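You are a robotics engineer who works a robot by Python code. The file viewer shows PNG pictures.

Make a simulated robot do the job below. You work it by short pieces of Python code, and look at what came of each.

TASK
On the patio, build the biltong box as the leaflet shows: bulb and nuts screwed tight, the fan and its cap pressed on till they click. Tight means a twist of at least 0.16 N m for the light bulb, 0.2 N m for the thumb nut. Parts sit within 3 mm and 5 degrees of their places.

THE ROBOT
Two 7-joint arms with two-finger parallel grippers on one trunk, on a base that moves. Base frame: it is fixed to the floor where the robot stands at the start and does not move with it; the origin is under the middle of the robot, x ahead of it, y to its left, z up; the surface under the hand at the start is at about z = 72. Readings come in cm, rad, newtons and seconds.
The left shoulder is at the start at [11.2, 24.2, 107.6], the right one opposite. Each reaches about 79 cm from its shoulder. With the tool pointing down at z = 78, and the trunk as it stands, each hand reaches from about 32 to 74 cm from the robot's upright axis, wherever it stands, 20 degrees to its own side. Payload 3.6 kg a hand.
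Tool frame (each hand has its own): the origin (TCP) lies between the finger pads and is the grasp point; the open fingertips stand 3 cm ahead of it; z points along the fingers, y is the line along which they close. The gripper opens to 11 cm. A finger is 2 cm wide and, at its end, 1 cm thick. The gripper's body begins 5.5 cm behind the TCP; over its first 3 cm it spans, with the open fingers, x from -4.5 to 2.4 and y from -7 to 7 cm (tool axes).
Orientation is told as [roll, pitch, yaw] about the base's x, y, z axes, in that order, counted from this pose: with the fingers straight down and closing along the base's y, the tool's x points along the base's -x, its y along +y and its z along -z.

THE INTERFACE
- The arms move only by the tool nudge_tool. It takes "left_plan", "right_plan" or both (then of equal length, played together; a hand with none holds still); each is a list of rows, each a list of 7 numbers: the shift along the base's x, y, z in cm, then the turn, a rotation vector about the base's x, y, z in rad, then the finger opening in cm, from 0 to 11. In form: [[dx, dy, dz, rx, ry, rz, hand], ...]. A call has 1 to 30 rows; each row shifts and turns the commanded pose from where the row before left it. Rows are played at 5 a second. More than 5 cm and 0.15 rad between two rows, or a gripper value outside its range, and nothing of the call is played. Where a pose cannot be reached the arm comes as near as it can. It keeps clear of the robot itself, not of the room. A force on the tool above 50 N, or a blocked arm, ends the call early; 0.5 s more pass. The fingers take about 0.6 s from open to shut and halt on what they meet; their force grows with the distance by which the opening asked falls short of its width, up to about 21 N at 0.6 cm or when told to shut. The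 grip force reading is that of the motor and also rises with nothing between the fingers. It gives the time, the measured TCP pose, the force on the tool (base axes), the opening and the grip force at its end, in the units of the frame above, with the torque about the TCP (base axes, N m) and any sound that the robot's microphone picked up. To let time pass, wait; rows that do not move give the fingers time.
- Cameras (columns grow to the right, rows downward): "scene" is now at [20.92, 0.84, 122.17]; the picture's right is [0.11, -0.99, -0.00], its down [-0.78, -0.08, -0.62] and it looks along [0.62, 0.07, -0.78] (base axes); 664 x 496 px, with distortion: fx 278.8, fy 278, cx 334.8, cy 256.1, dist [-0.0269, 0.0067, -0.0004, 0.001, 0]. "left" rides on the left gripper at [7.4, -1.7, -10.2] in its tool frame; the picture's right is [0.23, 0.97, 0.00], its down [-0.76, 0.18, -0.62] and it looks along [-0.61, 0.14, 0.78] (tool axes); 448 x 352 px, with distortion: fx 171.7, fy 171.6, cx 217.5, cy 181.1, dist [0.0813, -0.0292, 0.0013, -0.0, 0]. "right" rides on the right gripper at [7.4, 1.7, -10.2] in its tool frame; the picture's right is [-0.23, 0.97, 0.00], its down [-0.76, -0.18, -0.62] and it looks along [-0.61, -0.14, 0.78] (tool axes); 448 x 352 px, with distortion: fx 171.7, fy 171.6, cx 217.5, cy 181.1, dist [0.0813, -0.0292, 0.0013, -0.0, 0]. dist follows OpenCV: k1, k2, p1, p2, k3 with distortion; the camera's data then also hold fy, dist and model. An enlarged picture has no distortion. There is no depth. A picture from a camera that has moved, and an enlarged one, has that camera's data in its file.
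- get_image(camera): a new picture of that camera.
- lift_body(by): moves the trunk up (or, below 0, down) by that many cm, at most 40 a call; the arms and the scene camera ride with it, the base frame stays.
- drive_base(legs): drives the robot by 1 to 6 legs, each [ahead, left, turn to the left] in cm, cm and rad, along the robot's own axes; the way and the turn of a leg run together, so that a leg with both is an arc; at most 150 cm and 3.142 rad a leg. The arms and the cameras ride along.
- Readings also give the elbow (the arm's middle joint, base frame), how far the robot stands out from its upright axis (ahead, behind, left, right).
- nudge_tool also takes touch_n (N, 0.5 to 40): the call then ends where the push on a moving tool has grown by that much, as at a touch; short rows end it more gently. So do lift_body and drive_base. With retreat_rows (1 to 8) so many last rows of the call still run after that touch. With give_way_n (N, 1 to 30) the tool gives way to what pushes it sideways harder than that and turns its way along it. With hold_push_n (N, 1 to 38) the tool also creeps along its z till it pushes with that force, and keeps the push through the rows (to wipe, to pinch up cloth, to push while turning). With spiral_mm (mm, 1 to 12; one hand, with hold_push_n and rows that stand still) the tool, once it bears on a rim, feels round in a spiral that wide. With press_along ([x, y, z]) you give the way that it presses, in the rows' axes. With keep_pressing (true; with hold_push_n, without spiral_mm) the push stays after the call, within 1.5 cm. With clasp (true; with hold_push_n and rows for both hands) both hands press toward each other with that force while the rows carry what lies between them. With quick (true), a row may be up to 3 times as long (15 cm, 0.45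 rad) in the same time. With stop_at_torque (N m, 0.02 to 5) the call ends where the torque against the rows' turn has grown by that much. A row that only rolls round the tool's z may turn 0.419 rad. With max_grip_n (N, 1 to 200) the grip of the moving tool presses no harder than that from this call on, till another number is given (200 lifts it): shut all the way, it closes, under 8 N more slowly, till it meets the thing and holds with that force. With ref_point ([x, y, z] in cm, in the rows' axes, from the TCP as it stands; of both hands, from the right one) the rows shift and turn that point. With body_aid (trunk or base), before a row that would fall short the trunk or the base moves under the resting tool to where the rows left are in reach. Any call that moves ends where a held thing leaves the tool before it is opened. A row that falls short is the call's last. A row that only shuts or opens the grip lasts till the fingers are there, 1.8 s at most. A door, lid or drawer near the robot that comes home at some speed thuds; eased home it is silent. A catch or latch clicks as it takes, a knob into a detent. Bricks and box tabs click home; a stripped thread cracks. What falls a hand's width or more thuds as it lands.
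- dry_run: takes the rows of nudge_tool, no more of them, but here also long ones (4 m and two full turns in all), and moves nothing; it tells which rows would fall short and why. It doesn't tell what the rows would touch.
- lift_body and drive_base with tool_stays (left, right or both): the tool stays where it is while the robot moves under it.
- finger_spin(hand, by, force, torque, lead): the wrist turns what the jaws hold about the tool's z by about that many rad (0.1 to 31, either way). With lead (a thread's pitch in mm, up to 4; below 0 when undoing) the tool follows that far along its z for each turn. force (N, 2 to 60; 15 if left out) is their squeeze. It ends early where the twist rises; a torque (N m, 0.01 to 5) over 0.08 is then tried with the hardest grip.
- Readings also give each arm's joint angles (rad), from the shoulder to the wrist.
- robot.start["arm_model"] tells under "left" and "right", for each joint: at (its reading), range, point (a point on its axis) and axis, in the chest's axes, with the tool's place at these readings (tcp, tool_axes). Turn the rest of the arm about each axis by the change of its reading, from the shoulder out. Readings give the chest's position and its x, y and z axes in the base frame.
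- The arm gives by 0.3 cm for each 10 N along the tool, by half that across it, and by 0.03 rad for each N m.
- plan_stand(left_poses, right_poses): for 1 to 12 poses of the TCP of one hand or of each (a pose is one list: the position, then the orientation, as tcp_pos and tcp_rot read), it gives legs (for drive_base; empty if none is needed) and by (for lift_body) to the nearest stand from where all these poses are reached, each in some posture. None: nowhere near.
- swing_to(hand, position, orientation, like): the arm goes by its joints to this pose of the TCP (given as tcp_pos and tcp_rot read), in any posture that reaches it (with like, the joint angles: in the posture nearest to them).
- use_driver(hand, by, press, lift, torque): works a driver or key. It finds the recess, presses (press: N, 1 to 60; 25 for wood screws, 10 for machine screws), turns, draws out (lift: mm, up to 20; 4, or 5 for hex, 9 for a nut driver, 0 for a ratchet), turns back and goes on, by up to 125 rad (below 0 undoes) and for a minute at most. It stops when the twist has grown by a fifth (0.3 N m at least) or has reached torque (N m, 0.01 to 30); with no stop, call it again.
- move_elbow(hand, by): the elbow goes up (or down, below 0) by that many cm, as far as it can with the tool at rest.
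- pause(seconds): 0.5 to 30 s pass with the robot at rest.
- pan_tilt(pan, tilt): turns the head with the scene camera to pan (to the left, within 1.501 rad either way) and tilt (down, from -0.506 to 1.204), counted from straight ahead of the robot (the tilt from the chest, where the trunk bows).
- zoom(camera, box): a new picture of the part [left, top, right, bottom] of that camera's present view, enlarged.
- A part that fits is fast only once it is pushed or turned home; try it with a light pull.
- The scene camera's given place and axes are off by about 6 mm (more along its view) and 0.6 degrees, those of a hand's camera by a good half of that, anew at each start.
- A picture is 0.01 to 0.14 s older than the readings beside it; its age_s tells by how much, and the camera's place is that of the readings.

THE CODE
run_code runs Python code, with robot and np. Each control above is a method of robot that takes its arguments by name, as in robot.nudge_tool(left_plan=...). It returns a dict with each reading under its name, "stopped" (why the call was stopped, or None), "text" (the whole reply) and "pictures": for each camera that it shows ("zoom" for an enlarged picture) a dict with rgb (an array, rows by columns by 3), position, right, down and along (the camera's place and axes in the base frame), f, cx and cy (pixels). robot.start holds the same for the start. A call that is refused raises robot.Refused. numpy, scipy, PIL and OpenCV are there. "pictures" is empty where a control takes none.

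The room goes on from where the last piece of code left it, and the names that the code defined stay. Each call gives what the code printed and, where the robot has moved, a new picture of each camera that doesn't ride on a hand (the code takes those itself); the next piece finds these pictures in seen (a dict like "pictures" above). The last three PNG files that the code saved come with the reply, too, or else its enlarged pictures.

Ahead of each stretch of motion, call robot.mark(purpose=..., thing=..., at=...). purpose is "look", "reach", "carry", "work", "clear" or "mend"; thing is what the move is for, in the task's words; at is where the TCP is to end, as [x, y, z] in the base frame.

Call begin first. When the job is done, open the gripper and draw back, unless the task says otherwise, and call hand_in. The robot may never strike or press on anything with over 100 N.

Request:
begin()

```text
The code runs in /workdir/runs/start0.
clock: 0.0
left_tcp_pos: [41.57, 15.63, 108.9]
left_tcp_rot: [-0.001, 0.002, 0.002]
left_wrist_force: [0.1, 0.0, -1.3]
left_ft_torque: [0.02, -0.02, 0.0]
left_finger_gap: 11.0
left_grasp_force: 0.0
left_joint angles: [2.583, 0.703, -1.766, 1.997, 2.861, -1.981, 1.906]
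left_elbow: [30.11, 42.23, 124.54]
right_tcp_pos: [42.02, -19.75, 104.28]
right_tcp_rot: [-0.001, -0.002, 0.0]
right_wrist_force: [-0.4, -0.2, 0.1]
right_ft_torque: [-0.02, -0.03, 0.0]
right_finger_gap: 11.0
right_grasp_force: 0.1
right_joint angles: [2.213, 0.867, -1.468, 2.11, -1.936, 2.215, -2.628]
right_elbow: [31.77, -46.31, 116.18]
trunk travel left (down, up): [-19.4, 56.9]
robot x, y, heading: [0.15, -0.59, -0.001]
stands out: [47.6, 27.0, 48.8, 52.5]
chest position: [9.28, 0.01, 108.16]
chest axes: [[0.966, 0.0, -0.2584], [0.0, 1.0, 0.0], [0.2584, 0.0, 0.966]]
head pan, tilt: [0.106, 0.897]
at 0 s; pictures: scene
```

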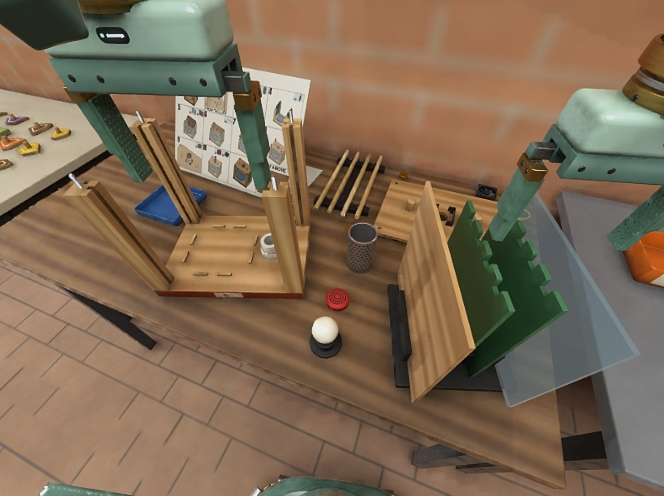

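```python
print(robot.start.keys())
from PIL import Image
def sv(p,name):
    Image.fromarray(p['rgb']).save(name)
r=robot.zoom(camera='scene',box=[165,60,325,200]); print(r['text']); sv(r['pictures']['zoom'],'z1.png')
r=robot.get_image(camera='left'); sv(r['pictures']['left'],'l.png')
r=robot.get_image(camera='right'); sv(r['pictures']['right'],'r.png')
print(robot.start['arm_model'])
```

```text
dict_keys(['stopped', 'text', 'clock', 'left_tcp_pos', 'left_tcp_rot', 'left_wrist_force', 'left_ft_torque', 'left_finger_gap', 'left_grasp_force', 'left_joint angles', 'left_elbow', 'right_tcp_pos', 'right_tcp_rot', 'right_wrist_force', 'right_ft_torque', 'right_finger_gap', 'right_grasp_force', 'right_joint angles', 'right_elbow', 'trunk travel left (down, up)', 'robot x, y, heading', 'stands out', 'chest position', 'chest axes', 'head pan, tilt', 'pictures', 'arm_model'])
3.45 times; it has an f, cx and cy of its own
{'left': {'at': [2.58379, 0.70284, -1.76662, 1.99753, 2.8599, -1.98077, 1.90555], 'range': [[-1.15192, 2.96706], [-0.40143, 2.56563], [-2.56563, 2.56563], [0.03491, 2.51327], [-2.86234, 2.86234], [-2.86234, 2.86234], [-3.00197, 3.00197]], 'point': [[1.95, 17.37, -0.08], [1.95, 24.17, -0.08], [5.73, 30.22, 5.98], [16.0, 42.16, 21.39], [20.34, 34.23, 24.82], [25.99, 15.65, 27.33], [27.41, 15.65, 22.02]], 'axis': [[0.0, -1.0, 0.0], [-0.8487, 0.0, 0.5288], [-0.4035, -0.6465, -0.6475], [0.766, 0.1485, -0.6255], [-0.2886, 0.9488, -0.1283], [-0.9198, 0.284, 0.2709], [-0.2592, 0.0004, 0.9658]], 'slides': [False, False, False, False, False, False, False], 'tcp': [30.91, 15.64, 8.98], 'tool_axes': [[-0.9658, -0.0009, -0.2592], [-0.0008, 1.0, -0.0006], [0.2592, -0.0004, -0.9658]]}, 'right': {'at': [2.21255, 0.86656, -1.4673, 2.11045, -1.93574, 2.21552, -2.62777], 'range':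 [[-1.15192, 2.96706], [-0.40143, 2.56563], [-2.56563, 2.56563], [0.03491, 2.51327], [-2.86234, 2.86234], [-2.86234, 2.86234], [-3.00197, 3.00197]], 'point': [[1.95, -17.37, -0.08], [1.95, -24.17, -0.08], [6.81, -31.3, 3.55], [19.72, -46.07, 13.59], [23.68, -38.31, 17.77], [27.63, -19.82, 22.88], [29.05, -19.82, 17.57]], 'axis': [[0.0, -1.0, 0.0], [0.5991, 0.0, -0.8007], [0.5183, -0.7621, 0.3879], [-0.6589, -0.0668, 0.7492], [0.2013, 0.9441, 0.2612], [-0.282, 0.754, -0.5932], [0.2583, -0.0001, -0.9661]], 'slides': [False, False, False, False, False, False, False], 'tcp': [32.53, -19.82, 4.53], 'tool_axes': [[-0.9661, 0.0, -0.2583], [0.0, 1.0, -0.0001], [0.2583, -0.0001, -0.9661]]}}
at 0 s; pictures: z1.png, l.png, r.png
```

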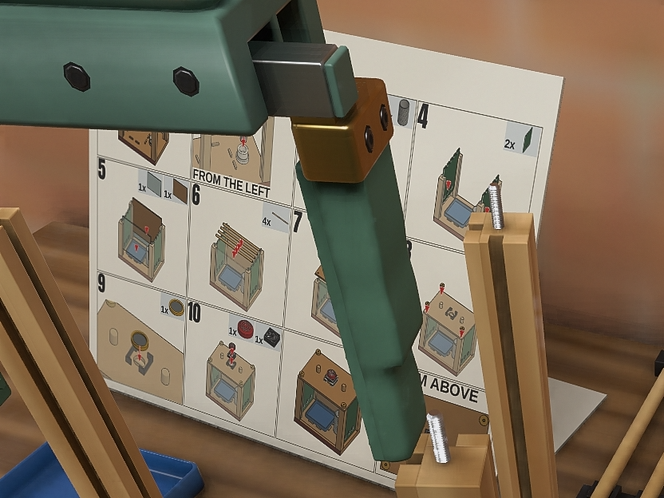

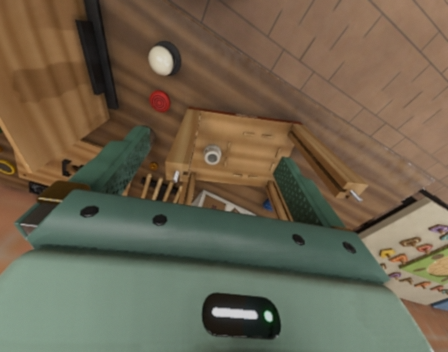

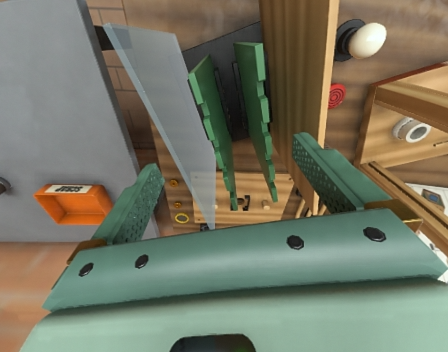

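```python
def Z(box,name,cam='scene'):
    r=robot.zoom(camera=cam,box=box); p=r['pictures']['zoom']; sv(p,name); return p
Z([170,90,250,150],'z1.png')
Z([170,125,250,185],'z2.png')
Z([250,70,330,130],'z3.png')
```

```text
at 0 s; pictures: z1.png, z2.png, z3.png
```

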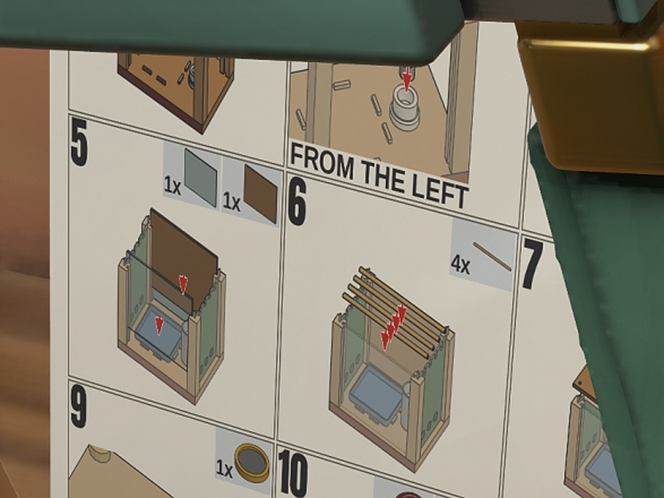

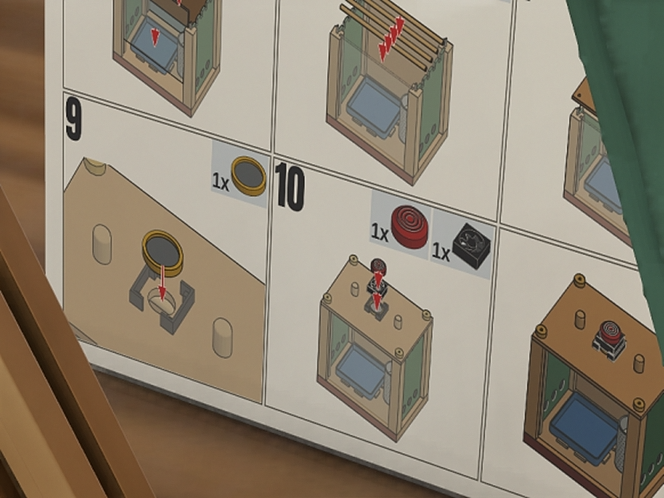

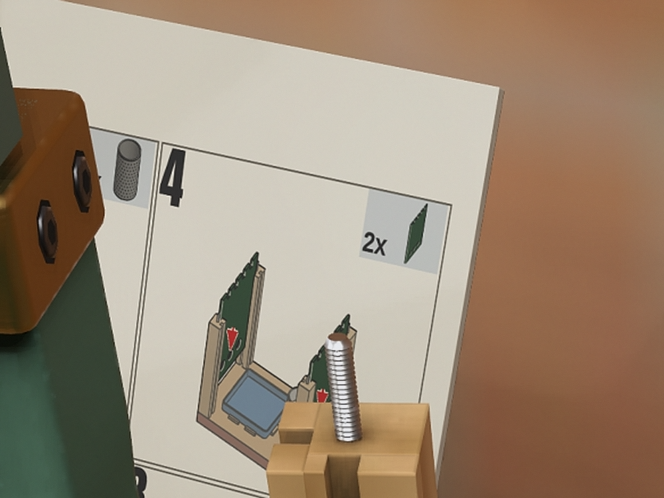

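```python
Z([130,170,330,320],'z1.png')
Z([300,130,520,290],'z2.png')
Z([370,170,660,420],'z3.png')
```

```text
at 0 s; pictures: z1.png, z2.png, z3.png
```

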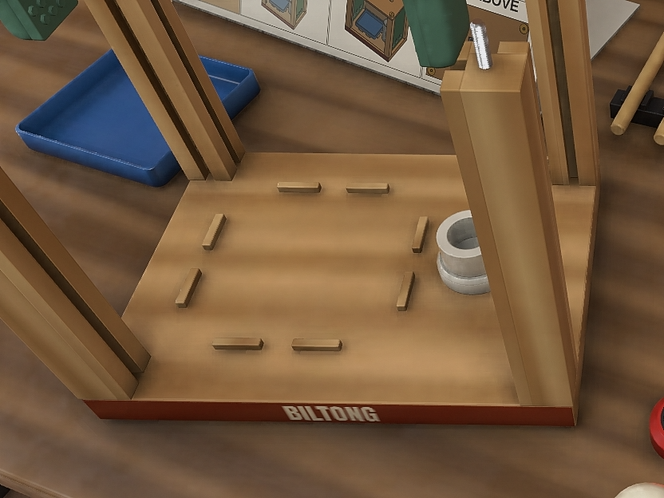

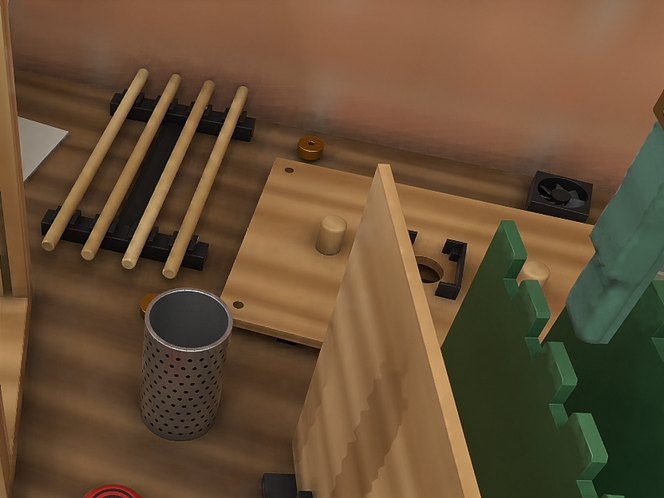

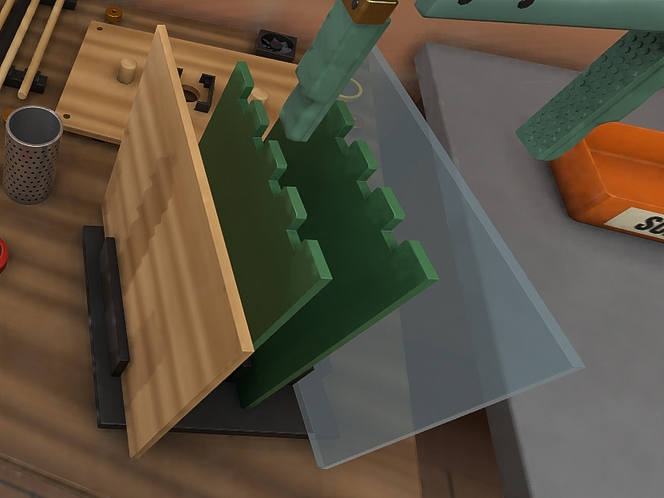

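```python
import cv2, json
from scipy.spatial.transform import Rotation as Rot
p=robot.start['pictures']['scene']
print({k:v for k,v in p.items() if k!='rgb'})
pz=Z([130,170,330,320],'z1.png')
print({k:v for k,v in pz.items() if k!='rgb'})
def camR(p): return np.array([p['right'],p['down'],p['along']],float).T
def KD(p):
    K=np.array([[p['f'],0,p['cx']],[0,p.get('fy',p['f']) or p['f'],p['cy']],[0,0,1.]])
    d=np.array(p['dist'],float) if p.get('dist') is not None else np.zeros(5)
    return K,d
def ray(p,u,v):
    K,d=KD(p)
    x=cv2.undistortPointsIter(np.array([[[u,v]]],float),K,d,None,None,(3,50,1e-9))[0,0]
    w=camR(p)@np.array([x[0],x[1],1.]); return np.array(p['position'],float),w/np.linalg.norm(w)
def onz(p,u,v,z):
    o,w=ray(p,u,v); return o+w*(z-o[2])/w[2]
def proj(p,X):
    X=np.atleast_2d(np.array(X,float)); K,d=KD(p)
    c=(X-np.array(p['position']))@camR(p)
    return cv2.projectPoints(c,np.zeros(3),np.zeros(3),K,d)[0][:,0,:]
def tri(obs):
    A=np.zeros((3,3));b=np.zeros(3); rs=[]
    for p,u,v in obs:
        o,w=ray(p,u,v);M=np.eye(3)-np.outer(w,w);A+=M;b+=M@o; rs.append((o,M))
    X=np.linalg.solve(A,b); return X,[round(float(np.linalg.norm(M@(X-o))),2) for o,M in rs]
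np.set_printoptions(precision=2,suppress=True,linewidth=150)
S0=p
for n,(u,v,z) in dict(tray1=(135,210,74),tray2=(178,221,74),tray3=(207,191,74),baseFL=(160,297,72),baseFR=(304,298,72),bulbstand=(326,345,72),cap=(337,298,73),guard=(360,264,72),lidFL=(376,234,73),lidBL=(391,181,73),fan=(487,192,73),nut=(403,175,72.5),tabledge=(560,485,72),leafL=(176,168,72),leafR=(262,197,72)).items():
    print(n,onz(p,u,v,z))
```

```text
{'position': array([ 20.92,   0.84, 122.17]), 'right': array([ 1.069e-01, -9.943e-01, -1.000e-04]), 'down': array([-0.7773, -0.0835, -0.6236]), 'along': array([ 0.62  ,  0.0667, -0.7818]), 'f': 278.8, 'cx': 334.8, 'cy': 256.1, 'fy': 278.0, 'dist': array([-0.0269,  0.0067, -0.0004,  0.001 ,  0.    ]), 'model': 'radial', 'age_s': 0.047}
{'position': array([ 20.92,   0.84, 122.17]), 'right': array([ 1.069e-01, -9.943e-01, -1.000e-04]), 'down': array([-0.7773, -0.0835, -0.6236]), 'along': array([ 0.62  ,  0.0667, -0.7818]), 'f': 908.6, 'cx': 679.2, 'cy': 285.5, 'age_s': 0.047}
tray1 [68.79 58.06 74.  ]
tray2 [66.06 44.88 74.  ]
tray3 [78.14 42.27 74.  ]
baseFL [45.95 40.15 72.  ]
baseFR [49.04 10.24 72.  ]
bulbstand [39.69  4.49 72.  ]
cap [49.19  3.44 73.  ]
guard [59.04 -0.76 72.  ]
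lidFL [67.77 -4.1  73.  ]
lidBL [89.26 -8.1  73.  ]
fan [ 87.23 -34.7   73.  ]
nut [ 93.32 -11.81  72.5 ]
tabledge [ 22.93 -30.8   72.  ]
leafL [90.52 58.32 72.  ]
leafR [79.52 27.53 72.  ]
at 0 s; pictures: z1.png
```

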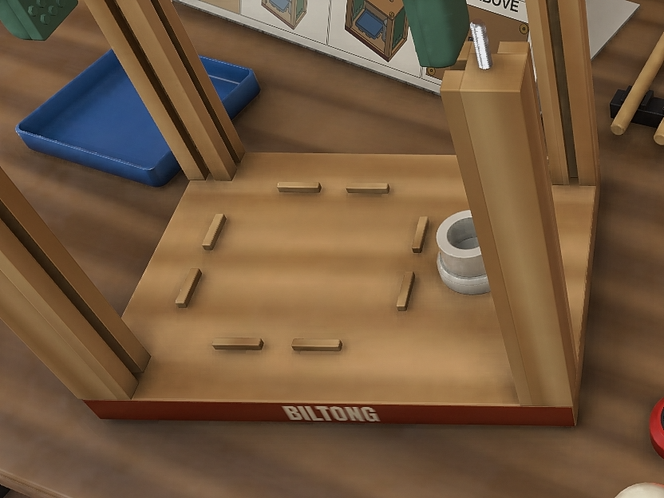

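```python
L0a=Z([140,85,320,225],'z1.png','left')
R0a=Z([130,140,310,280],'z2.png','right')
R0b=Z([80,0,340,204],'z3.png','right')
print({k:v for k,v in L0a.items() if k!='rgb'})
for uv in [(0,245),(200,332),(400,418),(562,487),(553,410),(530,190),(108,150)]:
    print(uv,onz(S0,*uv,72))
```

```text
{'position': array([ 34.12,  14.04, 119.15]), 'right': array([-0.23,  0.97, -0.  ]), 'down': array([0.76, 0.18, 0.62]), 'along': array([ 0.61,  0.14, -0.78]), 'f': 436.3, 'cx': 193.7, 'cy': 240.3, 'age_s': 0.041}
(0, 245) [55.36 87.06 72.  ]
(200, 332) [39.52 28.68 72.  ]
(400, 418) [29.13 -8.63 72.  ]
(562, 487) [ 22.73 -30.99  72.  ]
(553, 410) [ 32.71 -33.33  72.  ]
(530, 190) [ 90.96 -48.12  72.  ]
(108, 150) [98.46 86.87 72.  ]
at 0 s; pictures: z1.png, z2.png, z3.png
```

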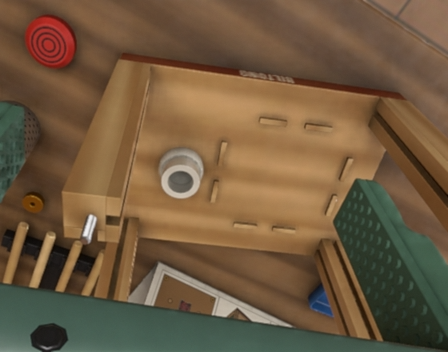

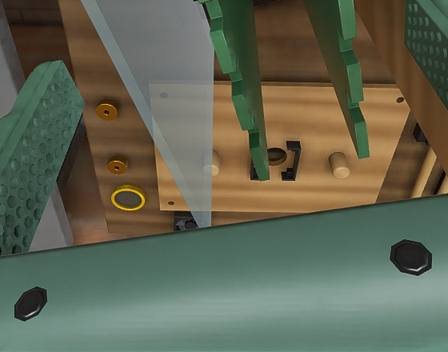

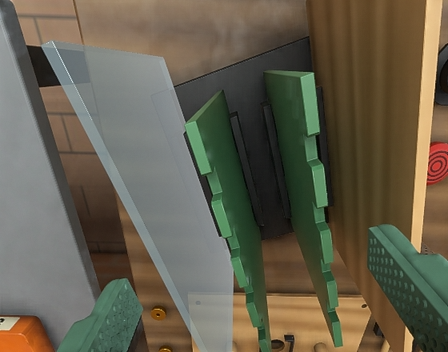

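```python
def ps(l=None,r=None):
    kw={}
    if l: kw['left_poses']=l
    if r: kw['right_poses']=r
    try:
        o=robot.plan_stand(**kw); print(o['text'])
    except Exception as e: print('ERR',e)
ps(r=[[87,-35,74,0,0,0]])
ps(r=[[93,-12,73,0,0,0]])
ps(l=[[72,50,74,0,0,0]])
ps(l=[[72,50,74,0,0,0],[58,30,76,0,0,0]],r=[[40,4.5,79,0,0,0],[60,19,81,0,0,0]])
ps(l=[[72,50,74,0,0,0],[58,30,76,0,0,0]],r=[[87,-35,74,0,0,0],[60,19,81,0,0,0]])
ps(r=[[87,-35,74,0,0,0],[93,-12,73,0,0,0],[58,26,103,0,0,0]])
print(tri([(S0,337.5,297),(L0a,50,40)]))
print(tri([(S0,403.5,174),(R0a,10,10)]))
```

```text
legs: [[22.5, 15.0, 0.0], [0.0, 0.0, 0.524]]
by: 0.0
legs: [[22.5, 15.0, 0.0], [0.0, 0.0, 0.524]]
by: 0.0
legs: [[22.5, 15.0, 0.0]]
by: 0.0
legs: [[22.5, 22.5, 0.0], [0.0, 0.0, -0.262]]
by: 10.0
legs: [[22.5, 15.0, 0.0], [0.0, 0.0, 0.524]]
by: 0.0
legs: [[22.5, 15.0, 0.0], [0.0, 0.0, 0.524]]
by: 0.0
(array([47.78,  3.31, 75.63]), [0.15, 0.15])
(array([ 28.65,  -5.61, 122.08]), [6.93, 6.93])
at 0 s; pictures: scene
```

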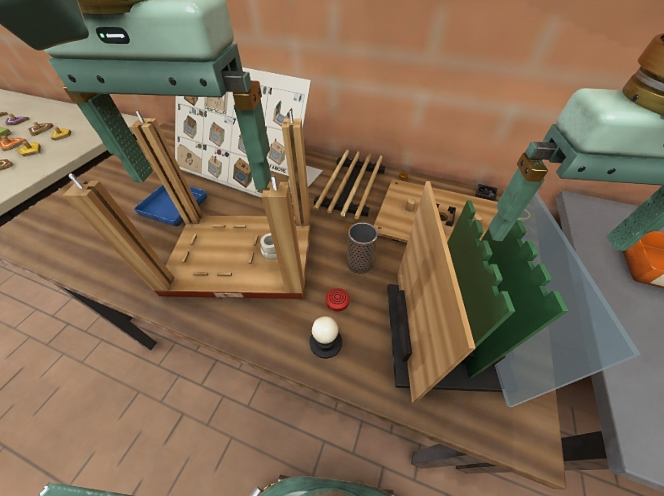

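```python
from PIL import ImageDraw
def show(p,name,scale=2,pts=None,crop=None,segs=None,grid=50):
    im=Image.fromarray(p['rgb']); W,H=im.size
    if crop is None: crop=[0,0,W,H]
    im=im.crop(crop).resize((int((crop[2]-crop[0])*scale),int((crop[3]-crop[1])*scale)),Image.BICUBIC)
    d=ImageDraw.Draw(im)
    f=lambda u,v:((u+0.5-crop[0])*scale-0.5,(v+0.5-crop[1])*scale-0.5)
    if grid:
        for u in range(0,W,grid):
            x,_=f(u,0); d.line([x,0,x,8],fill=(255,255,0)); d.text((x+2,8),str(u),fill=(255,255,0))
        for v in range(0,H,grid):
            _,y=f(0,v); d.line([0,y,8,y],fill=(255,255,0)); d.text((10,y-4),str(v),fill=(255,255,0))
        for u in range(0,W,grid):
            for v in range(0,H,grid):
                x,y=f(u,v); d.point([x,y],fill=(255,255,0)); d.line([x-2,y,x+2,y],fill=(255,255,0)); d.line([x,y-2,x,y+2],fill=(255,255,0))
    if pts is not None:
        for u,v in proj(p,pts):
            x,y=f(u,v); d.line([x-4,y,x+4,y],fill=(255,0,255)); d.line([x,y-4,x,y+4],fill=(255,0,255))
    if segs is not None:
        for s in segs:
            q=[f(u,v) for u,v in proj(p,s)]; d.line(q,fill=(0,255,255))
    im.save(name)
L0=robot.get_image(camera='left')['pictures']['left']; R0=robot.get_image(camera='right')['pictures']['right']
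S0a=pz
print('stud FR top',tri([(S0a,477,25),(L0a,87,240)]))
print('socket top',tri([(S0a,466,232),(L0a,181,181)]))
print('base FR top',tri([(S0a,573,407),(L0a,121,59)]))
print('tab front-left ctr',tri([(S0a,238,342),(L0a,318,128)]))
print('tab back-right ctr',tri([(S0a,367,186),(L0a,245,226)]))
S0b=Z([370,170,660,420],'z3.png'); S0c=Z([300,130,520,290],'z2.png')
print('green1 top near',tri([(S0b,326,281),(R0b,313,136)]))
print('green2 top near',tri([(S0b,433,281),(R0b,191,123)]))
print('glass top near',tri([(S0b,579,368),(R0b,46,44)]))
print('lid hole FL',tri([(S0c,238,305),(R0a,399,100)]))
print('lid knob L',tri([(S0c,333,222),(R0a,341,171)]))
show(R0b,'z1.png',2)
```

```text
stud FR top (array([ 49.5 ,  11.77, 101.06]), [0.06, 0.06])
socket top (array([57.11, 18.06, 80.09]), [0.0, 0.0])
base FR top (array([47.83, 10.07, 75.85]), [0.06, 0.06])
tab front-left ctr (array([49.57, 30.78, 76.99]), [0.05, 0.05])
tab back-right ctr (array([63.16, 27.18, 77.13]), [0.04, 0.04])
green1 top near (array([ 37.15, -15.51,  96.42]), [1.19, 1.19])
green2 top near (array([ 36.2 , -20.87,  96.99]), [0.02, 0.02])
glass top near (array([ 32.14, -25.84,  97.08]), [0.17, 0.17])
lid hole FL (array([69.52, -4.8 , 73.88]), [0.4, 0.4])
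lid knob L (array([ 77.45, -12.41,  76.42]), [0.29, 0.29])
at 0 s; pictures: z3.png, z2.png, z1.png
```

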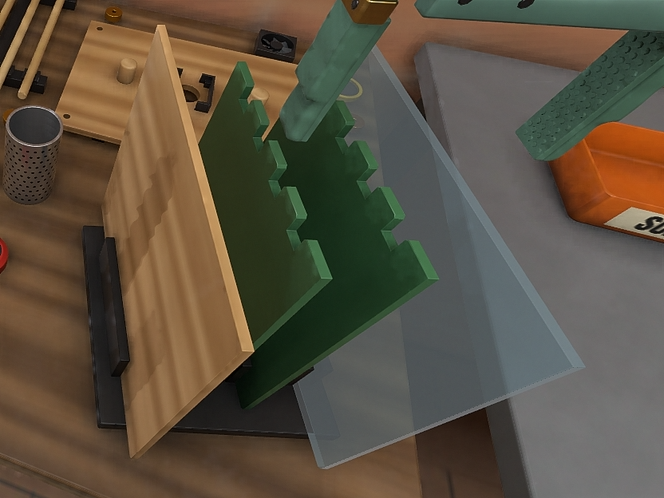

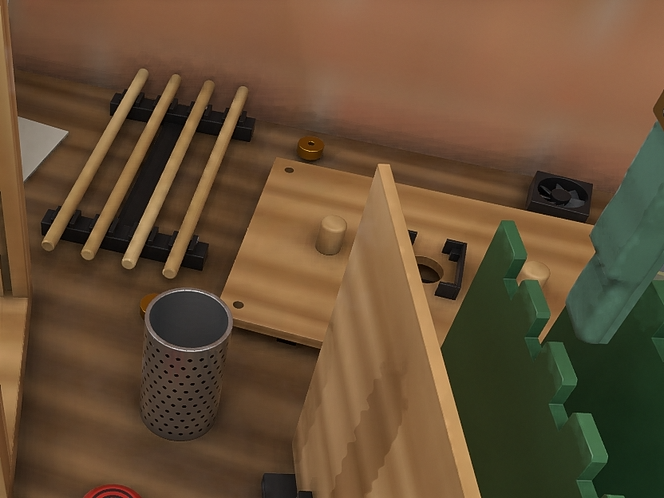

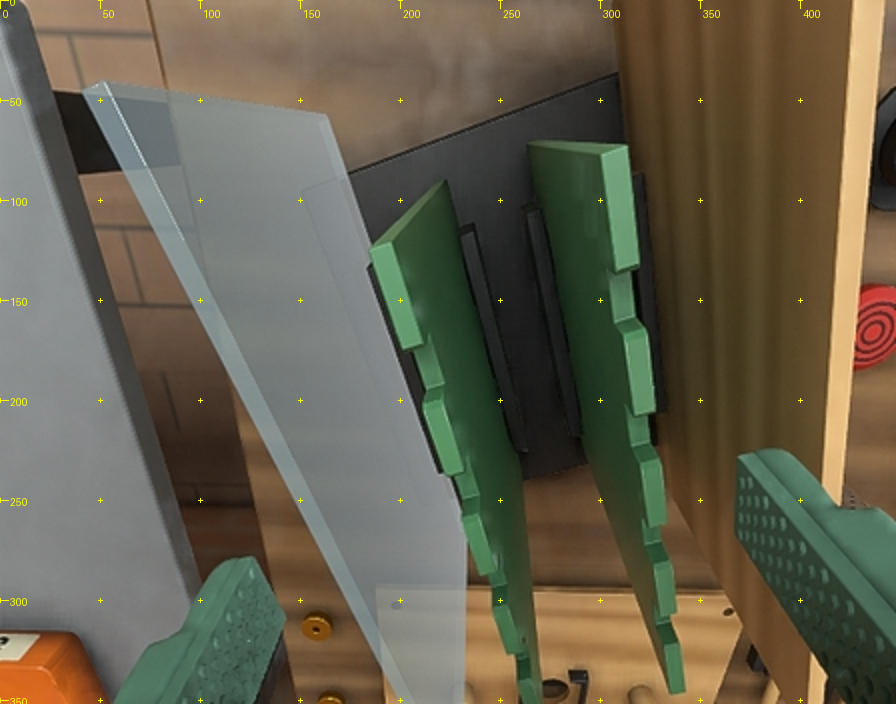

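```python
for x in (95,100,105,110,120,140):
    print(x,end=' '); ps(r=[[x,0,75,0,0,0]])
print('legs',onz(S0,152,345,0),onz(S0,78,300,69),onz(S0,415,460,0),onz(S0,600,440,0),onz(S0,600,440,40))
AM=robot.start['arm_model']
R_DOWN=np.array([[-1,0,0],[0,1,0],[0,0,-1.]])
def rpy2R(rpy): return Rot.from_euler('xyz',rpy).as_matrix()@R_DOWN
def R2rpy(R): return Rot.from_matrix(R@R_DOWN.T).as_euler('xyz')
def fk(hand,q,cp,cR):
    m=AM[hand]; P=np.array(m['point'],float); A=np.array(m['axis'],float)
    R=np.eye(3); t=np.zeros(3); pts=[];axs=[]
    for i in range(7):
        p=R@P[i]+t; a=R@A[i]; a/=np.linalg.norm(a); pts.append(p); axs.append(a)
        Ri=Rot.from_rotvec(a*(q[i]-m['at'][i])).as_matrix()
        R=Ri@R; t=Ri@(t-p)+p
    tcp=R@np.array(m['tcp'])+t; TR=R@np.array(m['tool_axes']).T
    return cp+cR@tcp, cR@TR, cp+np.array(pts)@cR.T, np.array(axs)@cR.T
st=robot.start
cp=np.array(st['chest position']); cR=np.array(st['chest axes']).T
for h in ('left','right'):
    t,TR,pts,ax=fk(h,st[h+'_joint angles'],cp,cR); print(t,R2rpy(TR)); print(pts)
print(robot.dry_run(left_plan=[[0,30,0,0,0,0,11]])['text'])
```

```text
95 legs: [[22.5, 15.0, 0.0], [0.0, 0.0, 1.047]]
by: 0.0
100 legs: [[22.5, 15.0, 0.0], [0.0, 0.0, 1.047]]
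by: 0.0
105 legs: None
by: None
110 legs: None
by: None
120 legs: None
by: None
140 legs: None
by: None
legs [57.72 87.93  0.  ] [44.64 60.46 69.  ] [ 28.02 -27.11   0.  ] [ 40.91 -96.19  -0.  ] [ 34.37 -64.42  40.  ]
[ 41.45  15.64 108.85] [-0.  0.  0.]
[[ 11.14  17.38 107.58]
 [ 11.14  24.18 107.58]
 [ 16.36  30.23 112.45]
 [ 30.27  42.17 124.67]
 [ 35.35  34.25 126.87]
 [ 41.47  15.67 127.85]
 [ 41.46  15.66 122.35]]
[ 41.9  -19.83 104.13] [-0. -0. -0.]
[[ 11.14 -17.36 107.58]
 [ 11.14 -24.16 107.58]
 [ 16.77 -31.29 109.83]
 [ 31.83 -46.07 116.2 ]
 [ 36.74 -38.31 119.21]
 [ 41.9  -19.83 123.12]
 [ 41.9  -19.83 117.63]]
left hand would fall short: row 1 (row 1: joint 5 at its end (1 is at the shoulder); short by 25.8 cm and 0.017 rad; another posture of the arm reaches the last pose; with body_aid the robot looks for a place from which the rows are in reach)
at 0 s; pictures: scene
```

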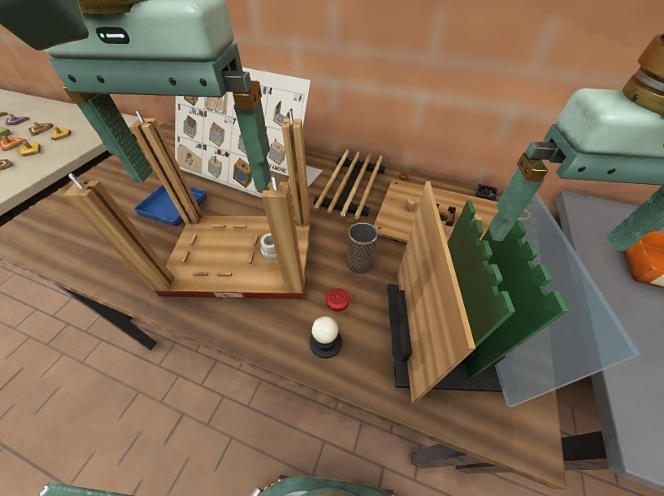

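```python
from scipy.optimize import least_squares
def lims(hand): r=np.array(AM[hand]['range']); return r[:,0],r[:,1]
def rodr(a,t):
    K=np.array([[0,-a[2],a[1]],[a[2],0,-a[0]],[-a[1],a[0],0]]); return np.eye(3)+np.sin(t)*K+(1-np.cos(t))*K@K
_M={h:(np.array(AM[h]['point'],float),np.array(AM[h]['axis'],float)/np.linalg.norm(AM[h]['axis'],axis=1)[:,None],np.array(AM[h]['at']),np.array(AM[h]['tcp'],float),Rot.from_matrix(np.array(AM[h]['tool_axes']).T).as_matrix()) for h in AM}
def fk(hand,q,cp,cR):
    P,A,at,tc,TA=_M[hand]
    R=cR.copy(); t=cp.copy(); pts=np.zeros((7,3));axs=np.zeros((7,3))
    for i in range(7):
        p=R@P[i]+t; a=R@A[i]; pts[i]=p; axs[i]=a
        Ri=rodr(a,q[i]-at[i]); R=Ri@R; t=Ri@(t-p)+p
    return R@tc+t, R@TA, pts, axs
def swivel(hand,pts):
    s,e,w=pts[1],pts[3],pts[5]; n=(w-s)/np.linalg.norm(w-s)
    d=np.array([0,0,-1.]); d=d-n*(d@n); d/=np.linalg.norm(d)
    o=np.cross(n,d)*(1 if hand=='left' else -1)
    return np.arctan2((e-s)@o,(e-s)@d)   # 0: elbow down, pi/2: out, pi: up
def ik(hand,pos,R,cp,cR,q0,sw=None,it=60,clip=True):
    lo,hi=lims(hand); q=np.array(q0,float)
    for k in range(it):
        t,TR,pts,ax=fk(hand,q,cp,cR)
        e=np.r_[(np.array(pos)-t)/30,Rot.from_matrix(R@TR.T).as_rotvec()]
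        J=np.vstack([np.cross(ax,t-pts).T/30,ax.T])
        if sw is not None:
            s0=swivel(hand,pts); Js=np.zeros(7)
            for i in range(4):
                q2=q.copy();q2[i]+=1e-4; Js[i]=(swivel(hand,fk(hand,q2,cp,cR)[2])-s0)/1e-4
            e=np.r_[e,(sw-s0+np.pi)%(2*np.pi)-np.pi]; J=np.vstack([J,Js])
        if np.linalg.norm(e)<1e-4: break
        dq=J.T@np.linalg.solve(J@J.T+1e-3*np.eye(len(e)),e)
        m=np.abs(dq).max()
        if m>0.4: dq*=0.4/m
        q=q+dq
        if clip: q=np.clip(q,lo,hi)
    return q,np.linalg.norm(e),pts
def wrap(q): return (q+np.pi)%(2*np.pi)-np.pi
for h in ('left','right'):
    print(h,swivel(h,fk(h,st[h+'_joint angles'],cp,cR)[2]))
h='left'
for pos in ([45,10,80],[55,25,80],[65,25,76],[45,5,105]):
  for sw in (0.6,1.0,1.5,2.0,2.4):
    out=[]
    for q0 in ([2,0.8,-1.5,1.8,2,-2,2],[2,0.8,-1.5,1.8,0,2,0]):
        q,e,pts=ik(h,pos,R_DOWN,cp,cR,q0,sw,clip=False); out.append(str(wrap(q))+' %.2f'%e)
    print(pos,sw,*out,pts[3])
```

```text
left 1.8740638142960768
right 1.5669361122831373
[45, 10, 80] 0.6 [ 0.88  0.28 -0.75  1.98  2.69  2.78  2.98] 0.11 [ 0.89  0.26 -0.74  1.99  2.4   3.04  2.7 ] 0.14 [30.77 30.62 84.01]
[45, 10, 80] 1.0 [ 1.16  0.46 -1.08  1.99  2.03 -2.48  2.25] 0.00 [ 1.16  0.46 -1.08  1.99 -3.05  2.48 -2.83] 0.00 [34.75 35.71 90.5 ]
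[45, 10, 80] 1.5 [ 1.61  0.55 -1.6   1.99  1.92 -1.84  2.02] 0.00 [ 1.61  0.55 -1.6   1.99 -2.38  1.83 -2.28] 0.00 [ 38.48  38.12 101.24]
[45, 10, 80] 2.0 [ 2.05  0.44 -2.11  1.99  1.93 -1.28  1.85] 0.00 [ 2.05  0.44 -2.11  1.99 -1.92  1.28 -2.01] 0.00 [ 40.08  35.2  112.36]
[45, 10, 80] 2.4 [ 2.31  0.23 -2.43  1.99  2.04 -0.87  1.67] 0.00 [ 2.31  0.23 -2.43  1.99 -1.56  0.87 -1.93] 0.00 [ 39.55  29.48 119.71]
[55, 25, 80] 0.6 [ 0.93  0.43 -0.43  1.67  2.18 -3.06  2.  ] 0.00 [ 0.93  0.43 -0.43  1.67  2.19 -3.07  2.  ] 0.00 [31.24 35.96 86.62]
[55, 25, 80] 1.0 [ 1.13  0.66 -0.81  1.67  1.92 -2.36  1.6 ] 0.00 [ 1.13  0.66 -0.81  1.67 -2.99  2.36  2.98] 0.00 [32.24 41.57 92.27]
[55, 25, 80] 1.5 [ 1.56  0.81 -1.46  1.67  1.95 -1.81  1.42] 0.00 [ 1.56  0.81 -1.46  1.67 -2.33  1.81 -2.86] 0.00 [ 34.    44.76 101.58]
[55, 25, 80] 2.0 [ 2.04  0.72 -2.15  1.67  2.07 -1.32  1.24] 0.00 [ 2.04  0.72 -2.15  1.67 -1.81  1.32 -2.64] 0.00 [ 35.92  43.01 111.23]
[55, 25, 80] 2.4 [ 2.29  0.52 -2.58  1.67  2.27 -0.96  1.02] 0.00 [ 2.29  0.52 -2.58  1.67 -1.38  0.96 -2.63] 0.00 [ 37.26  38.31 117.59]
[65, 25, 76] 0.6 [ 1.19  0.28 -0.53  1.01  1.39 -2.23  1.07] 0.00 [ 1.19  0.28 -0.53  1.01  2.94  2.23  2.63] 0.00 [36.99 31.33 91.37]
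[65, 25, 76] 1.0 [ 1.32  0.42 -0.93  1.01  1.63 -2.01  1.09] 0.00 [ 1.32  0.42 -0.94  1.01 -2.84  2.01  2.9 ] 0.00 [37.71 34.66 94.69]
[65, 25, 76] 1.5 [ 1.56  0.5  -1.49  1.01  1.91 -1.69  1.03] 0.00 [ 1.56  0.5  -1.49  1.01 -2.26  1.69 -3.14] 0.00 [ 38.96  36.55 100.17]
[65, 25, 76] 2.0 [ 1.82  0.45 -2.05  1.01  2.22 -1.37  0.89] 0.00 [ 1.82  0.45 -2.05  1.01  2.22 -1.37  0.89] 0.00 [ 40.31  35.51 105.84]
[65, 25, 76] 2.4 [ 1.97  0.34 -2.46  1.01  2.54 -1.15  0.72] 0.00 [ 1.97  0.34 -2.46  1.01 -1.23  1.15 -3.05] 0.00 [ 41.22  32.73 109.59]
[45, 5, 105] 0.6 [ 1.56  0.03 -0.62  1.78  2.51 -2.8   2.62] 0.53 [ 1.56  0.01 -0.6   1.78  2.61 -2.85  2.75] 0.54 [ 41.84  22.59 101.5 ]
[45, 5, 105] 1.0 [ 1.72  0.19 -0.89  1.79  2.89 -2.87  2.86] 0.19 [ 1.72  0.21 -0.9   1.8  -3.08 -3.12 -3.12] 0.19 [ 41.99  29.49 106.2 ]
[45, 5, 105] 1.5 [ 2.06  0.35 -1.3   1.78  2.74 -2.36  2.39] 0.00 [ 2.06  0.35 -1.3   1.79 -2.16  2.36 -2.52] 0.00 [ 40.51  32.16 115.05]
[45, 5, 105] 2.0 [ 2.45  0.36 -1.77  1.78  2.71 -1.8   1.9 ] 0.00 [ 2.45  0.36 -1.77  1.79 -1.56  1.8  -2.36] 0.00 [ 36.04  32.52 124.68]
[45, 5, 105] 2.4 [ 2.74  0.25 -2.13  1.78  2.85 -1.48  1.56] 0.00 [ 2.74  0.25 -2.13  1.79 -1.14  1.48 -2.44] 0.00 [ 31.23  29.47 131.04]
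at 0 s; pictures: none, as the robot has not moved
```

```python
DB={}
def state(o=None):
    global ST
    if o is not None and 'left_tcp_pos' in o: ST=o
    return ST
ST=robot.start
def pose(h,s=None):
    s=s or ST; return np.array(s[h+'_tcp_pos'],float),rpy2R(s[h+'_tcp_rot'])
def snap(name,cam,box=None):
    if box is None: p=robot.get_image(camera=cam)['pictures'][cam]
    else: p=robot.zoom(camera=cam,box=[float(b) for b in box])['pictures']['zoom']
    p=dict(p); p['cam']=cam; p['name']=name; p['st']={k:v for k,v in ST.items() if k not in('pictures','text','arm_model')}
    DB[name]=p; return p
for n,p_,c in (('S0',S0,'scene'),('S0a',S0a,'scene'),('S0b',S0b,'scene'),('S0c',S0c,'scene'),('L0',L0,'left'),('R0',R0,'right'),('L0a',L0a,'left'),('R0a',R0a,'right'),('R0b',R0b,'right')):
    p_=dict(p_); p_['cam']=c; p_['name']=n; p_['st']={k:v for k,v in ST.items() if k not in('pictures','text','arm_model')}; DB[n]=p_
a=snap('S0bulb','scene',[275,280,386,363]); show(a,'z1.png',1.3)
a=snap('S0hand','scene',[0,0,300,224]); show(a,'z2.png',1.3)
a=snap('R0bulb','right',[320,10,400,73]); b=snap('L0bulb','left',[125,30,205,93])
im=Image.new('RGB',(896,352)); im.paste(Image.fromarray(a['rgb']),(0,0)); im.paste(Image.fromarray(b['rgb']),(448,0)); im.save('z3.png')
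```

```text
at 0 s; pictures: z1.png, z2.png, z3.png
```

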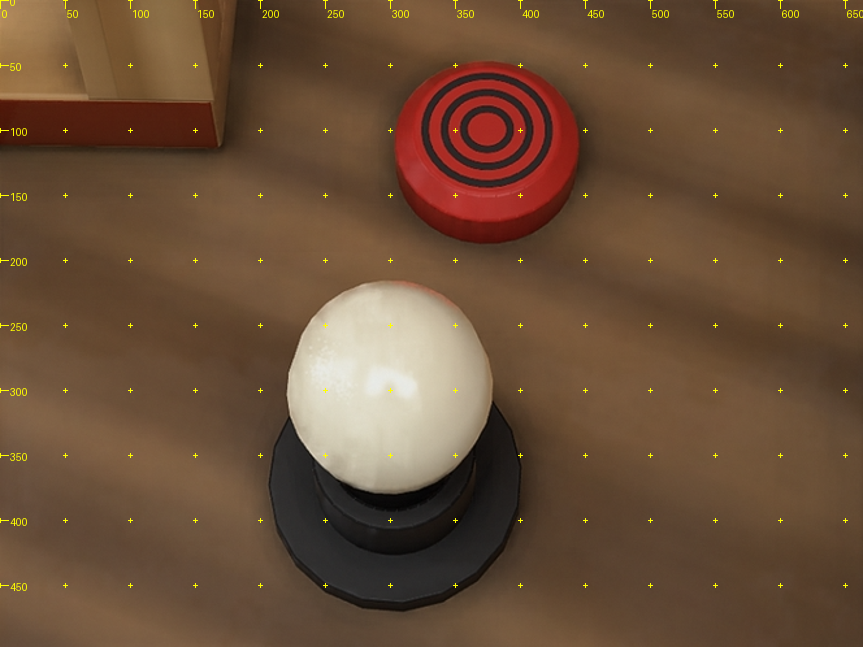

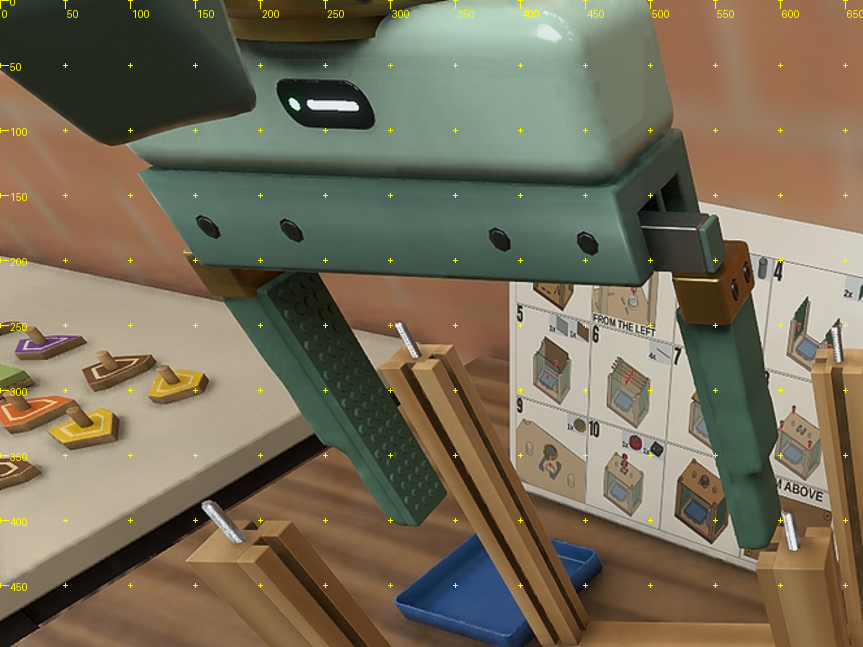

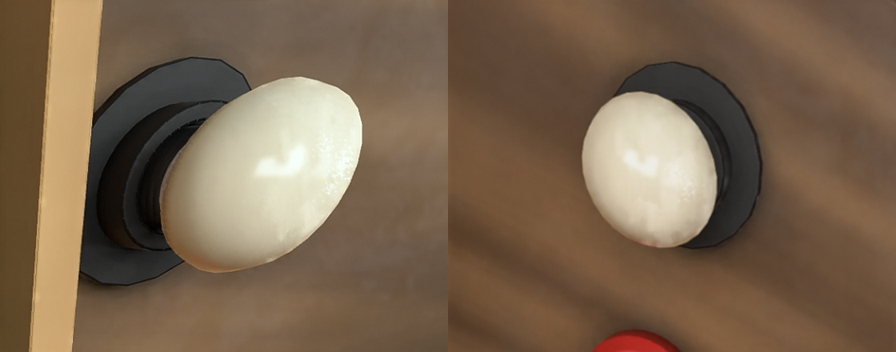

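```python
def rays(p,uv):
    K,d=KD(p); uv=np.array(uv,float).reshape(-1,1,2)
    x=cv2.undistortPointsIter(uv,K,d,None,None,(3,50,1e-9))[:,0]
    w=np.c_[x,np.ones(len(x))]@camR(p).T; return w/np.linalg.norm(w,axis=1)[:,None]
def blob(p,mask,seed):
    n,lab=cv2.connectedComponents(mask.astype(np.uint8)); m=(lab==lab[int(seed[1]),int(seed[0])]).astype(np.uint8)
    c=max(cv2.findContours(m,cv2.RETR_EXTERNAL,cv2.CHAIN_APPROX_NONE)[0],key=len)[:,0,:]; return c.astype(float)
def cone(p,c):
    w=rays(p,c); keep=np.ones(len(w),bool)
    for i in range(4):
        a=np.linalg.lstsq(w[keep],np.ones(keep.sum()),rcond=None)[0]; n=np.linalg.norm(a)
        ang=np.arccos(np.clip(w@a/n,-1,1)); r=ang-np.arccos(1/n); keep=np.abs(r)<max(2*r[keep].std(),1e-4)
    return a/n,np.arccos(1/n),r[keep].std()
obs=[];cs=[]
for n,seed in (('S0bulb',(300,300)),('R0bulb',(270,170)),('L0bulb',(200,170))):
    p=DB[n]; g=p['rgb'].astype(int); c=blob(p,(g[...,2]>95)&(g[...,1]>120),seed); a,h,s=cone(p,c)
    uv=proj(p,np.array(p['position'])+a*30)[0]; obs.append((p,*uv)); cs.append(h); print(n,uv,h,s)
X,res=tri(obs); print(X,res,[np.linalg.norm(X-o[0]['position'])*np.sin(h) for o,h in zip(obs,cs)])
print(tri(obs[:2]),tri(obs[1:]))
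# gripper body
p=DB['S0hand']; t,R=pose('left')
def onplane(p,u,v,P,n):
    o,w=ray(p,u,v); return o+w*((np.array(P)-o)@n)/(w@n)
for nm,uv,x in (('rail BR',(498,219),2.4),('rail BL',(158,202),2.4),('rail TR',(470,142),2.4),('rail TL',(107,133),2.4),('tipR',(571,420),1),('tipL in',(321,403),1),('tipL out',(303,403),1)):
    print(nm,(onplane(p,*uv,t+R[:,0]*x,R[:,0])-t)@R)
print(DB['L0']['right'].tolist(),DB['L0']['position'].tolist(),ST['left_tcp_rot'],ST['left_tcp_pos'])
```

```text
S0bulb [298.08 296.17] 0.04483995570811416 0.0004078474453213752
R0bulb [267.02 171.1 ] 0.047936685421041625 0.002003264135954498
L0bulb [202.52 172.33] 0.05133489373585185 0.0003803793088785813
[39.83  4.47 78.84] [0.15, 0.32, 0.21] [np.float64(2.125471861947157), np.float64(2.038330280980922), np.float64(2.146020364302711)]
(array([40.05,  4.65, 78.44]), [0.19, 0.19]) (array([39.88,  4.42, 78.97]), [0.26, 0.26])
rail BR [ 2.4  -5.62 -5.81]
rail BL [ 2.4   5.22 -5.87]
rail TR [ 2.4  -5.47 -7.75]
rail TL [ 2.4   5.32 -7.66]
tipR [ 1.   -5.55  2.6 ]
tipL in [1.   5.58 2.59]
tipL out [1.   6.45 2.65]
[-0.2274, 0.9738, -0.0001] [34.12, 14.04, 119.15] [-0.001, 0.002, 0.002] [41.57, 15.63, 108.9]
at 0 s; pictures: none, as the robot has not moved
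```

```python
def Rz(a): return Rot.from_rotvec([0,0,a]).as_matrix()
def RY(yaw,pitch=0.,roll=0.): return Rz(yaw)@Rot.from_euler('xyz',[roll,pitch,0]).as_matrix()@R_DOWN
def yaw_of(R): 
    M=R@R_DOWN.T; return np.arctan2(M[1,0],M[0,0])
def mkpath(hand,wps,v=18.,w=0.6,blend=4.,n=None,start=None,ease=True):
    """wps: list of (pos,R,grip) ; returns list of (pos,R,grip) per row, corners rounded"""
    p0,R0_=pose(hand) if start is None else start[:2]
    g0=GR[hand] if start is None else start[2]
    P=[np.array(p0,float)];Rs=[R0_];G=[g0]
    for p_,R_,g_ in wps:
        P.append(np.array(p_,float) if p_ is not None else P[-1]); Rs.append(Rs[-1] if R_ is None else (RY(R_) if np.isscalar(R_) else R_)); G.append(G[-1] if g_ is None else g_)
    T=[0.]
    for i in range(1,len(P)):
        a=np.linalg.norm(Rot.from_matrix(Rs[i]@Rs[i-1].T).as_rotvec())
        T.append(T[-1]+max(np.linalg.norm(P[i]-P[i-1])/v,a/w,1e-3))
    T=np.array(T)
    def lin(t):
        i=min(max(np.searchsorted(T,t)-1,0),len(T)-2); s=np.clip((t-T[i])/(T[i+1]-T[i]),0,1)
        return P[i]+(P[i+1]-P[i])*s, Rot.from_rotvec(Rot.from_matrix(Rs[i+1]@Rs[i].T).as_rotvec()*s).as_matrix()@Rs[i], G[i]+(G[i+1]-G[i])*s
    def at(t):
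        p_,R_,g_=lin(t)
        for i in range(1,len(T)-1):
            b=min(blend/v,(T[i]-T[i-1])/2,(T[i+1]-T[i])/2)
            if b>1e-3 and abs(t-T[i])<b:
                s=(t-T[i]+b)/(2*b); A=lin(T[i]-b)[0];C=lin(T[i]+b)[0]
                p_=(1-s)**2*A+2*s*(1-s)*P[i]+s*s*C
        return p_,R_,g_
    acc=min(0.5,T[-1]) if ease else 0
    if n is None: n=max(2 if ease else 1,int(np.ceil((T[-1]+acc)/0.2)))
    Tt=T[-1]+acc; out=[]
    for k in range(1,n+1):
        t=Tt*k/n
        if acc>0: s=t*t/(2*acc) if t<acc else (T[-1]-(Tt-t)**2/(2*acc) if t>Tt-acc else t-acc/2)
        else: s=t
        out.append(at(min(s,T[-1])))
    return out
def torows(hand,path,start=None):
    p_,R_=pose(hand) if start is None else start[:2]; rows=[]
    for p1,R1,g in path:
        rows.append([*(p1-p_),*Rot.from_matrix(R1@R_.T).as_rotvec(),float(np.clip(g,0,11))]); p_,R_=p1,R1
    return [[float(x) for x in r] for r in rows]
GR={'left':11.,'right':11.}
OBS={}
def obox(name,c,size,yaw): OBS[name]=(np.array(c,float),np.array(size,float)/2,yaw)
def odist(X,o):
    c,h,yw=o; d=np.abs((X-c)@Rz(yw))-h
    return np.linalg.norm(np.maximum(d,0),axis=1)+np.minimum(d.max(axis=1),0)
def handpts(hand,g):
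    pts=[]
    def bx(x0,x1,y0,y1,z0,z1,s=1.0):
        for x in np.linspace(x0,x1,max(2,int((x1-x0)/s)+1)):
            for y in np.linspace(y0,y1,max(2,int((y1-y0)/s)+1)):
                for z in np.linspace(z0,z1,max(2,int((z1-z0)/s)+1)): pts.append((x,y,z))
    bx(-1,1,g/2,g/2+1.2,-5.5,3); bx(-1,1,-g/2-1.2,-g/2,-5.5,3); nf=len(pts)
    w=max(5.4,g/2+1.5); bx(-1.2,1.2,-w,w,-7.5,-4.5); bx(-4.5,2.4,-5.4,5.4,-12,-5.5,1.4); nb=len(pts)
    s=-1.7 if hand=='left' else 1.7; bx(5.5,10,s-2.3,s+2.3,-14,-8.5,1.4)
    return np.array(pts),nf,nb
def chest(s=None):
    s=s or ST; return np.array(s['chest position'],float),np.array(s['chest axes'],float).T
def check(hand,path,skip=(),sw=None,ch=None,q0=None,held=None,verbose=True):
    cp,cR=ch or chest(); q=np.array(ST[hand+'_joint angles'] if q0 is None else q0)
    s=swivel(hand,fk(hand,q,cp,cR)[2]) if sw is None else sw
    best={}; Q=[];emax=0
    for k,(p_,R_,g) in enumerate(path):
        q,e,pts=ik(hand,p_,R_,cp,cR,q,s,it=25); Q.append(q); emax=max(emax,e)
        H,nf,nb=handpts(hand,g); H=p_+H@R_.T
        parts={'fingers':(H[:nf],0),'body':(H[nf:nb],0),'cam':(H[nb:],0),'wrist':(np.array([pts[5],pts[6]]),6.),'forearm':(np.linspace(pts[3],pts[5],10),5.),'upper':(np.linspace(pts[1],pts[3],8),6.)}
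        if held is not None: parts['held']=(p_+held@R_.T,0)
        for pn,(X,r) in parts.items():
            for on,o in OBS.items():
                if on in skip: continue
                d=odist(X,o).min()-r
                if pn not in best or d<best[pn][0]: best[pn]=(round(float(d),1),on,k)
    Q=np.array(Q); lo,hi=lims(hand)
    if verbose: print(hand,len(path),'rows; ik err %.3f'%emax,'margin',np.minimum(Q-lo,hi-Q).min(0),best)
    return Q
def go(left=None,right=None,quiet=False,**kw):
    n=max(len(left or []),len(right or [])); o=None
    paths={h:(p_+[p_[-1]]*(n-len(p_))) for h,p_ in (('left',left),('right',right)) if p_}
    rows={h:torows(h,p_) for h,p_ in paths.items()}
    k=int(np.ceil(n/30)); m=int(np.ceil(n/k))
    for i in range(0,n,m):
        o=robot.nudge_tool(**{h+'_plan':r[i:i+m] for h,r in rows.items()},**kw); state(o)
        for h in rows: GR[h]=rows[h][i:i+m][-1][6]
        if o['stopped']: break
    if not quiet: brief(o,list(rows))
    return o
def brief(o,hs=('left','right')):
    print('t',o.get('clock'),'stopped:',o['stopped'],{k:v for k,v in o.items() if 'sound' in k or 'heard' in k})
    for h in hs: print(' ',h,o[h+'_tcp_pos'],o[h+'_tcp_rot'],'F',o[h+'_wrist_force'],'T',o[h+'_ft_torque'],'gap',o[h+'_finger_gap'],o[h+'_grasp_force'],'elb',o[h+'_elbow'],'q',np.round(o[h+'_joint angles'],2))
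    known=('clock','left_','right_','trunk','robot x','stands','chest','head pan','at ')
    ex=[l for l in o['text'].split('\n') if l and not l.startswith(known)]
    if ex: print('  TEXT:',' | '.join(ex))
BY=0.103; BC=np.array([57.0,25.7])
for nm,(a,b) in dict(FR=(-8.5,-13),FL=(-8.5,13),BR=(8.5,-13),BL=(8.5,13)).items():
    c=BC+Rz(BY)[:2,:2]@[a,b]; obox(nm,[*c,87],[3,3,28],BY); print(nm,c)
for nm,a,b in (('wood',(247,350),(162,27)),('g1',(326,281),(242,63)),('g2',(433,281),(338,103)),('glass',(579,368),(370,50))):
    A=onz(S0b,*a,97);B=onz(S0b,*b,97); d=B-A; print(nm,A,B,np.linalg.norm(d),np.arctan2(d[1],d[0]))
    obox(nm,[*(A+B)[:2]/2,85],[np.linalg.norm(d),1,24],np.arctan2(d[1],d[0]))
obox('guard',[58.5,-0.5,77.5],[5.5,5.5,10],0)
pl=mkpath('left',[([39.9,5.5,104],-0.35,8),([39.9,4.5,88],-0.5,7)])
Q=check('left',pl); print(Q[-1])
print(robot.dry_run(left_plan=torows('left',pl))['text'])
```

```text
FR [49.88 11.89]
FL [47.21 37.76]
BR [66.79 13.64]
BL [64.12 39.51]
wood [ 31.49 -10.69  97.  ] [56.18 -9.23 97.  ] 24.73377541802275 0.05886281086128653
g1 [ 35.6  -15.42  97.  ] [ 52.58 -14.44  97.  ] 17.008962964764393 0.05781015590062375
g2 [ 36.18 -20.87  97.  ] [ 49.12 -19.98  97.  ] 12.97037980910832 0.06921236716535399
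glass [ 32.26 -25.75  97.  ] [ 55.04 -23.94  97.  ] 22.845842532878684 0.07900142650279979
left 11 rows; ik err 0.000 margin [0.4  0.76 0.72 0.41 0.01 0.89 1.1 ] {'fingers': (5.6, 'FR', 3), 'body': (3.4, 'FR', 7), 'cam': (13.4, 'FR', 9), 'wrist': (4.4, 'FR', 10), 'forearm': (6.3, 'FR', 10), 'upper': (9.0, 'FL', 10)}
[ 2.09  0.36 -1.85  2.1   2.14 -1.54  1.65]
every row is in reach
at 0 s; pictures: scene
```

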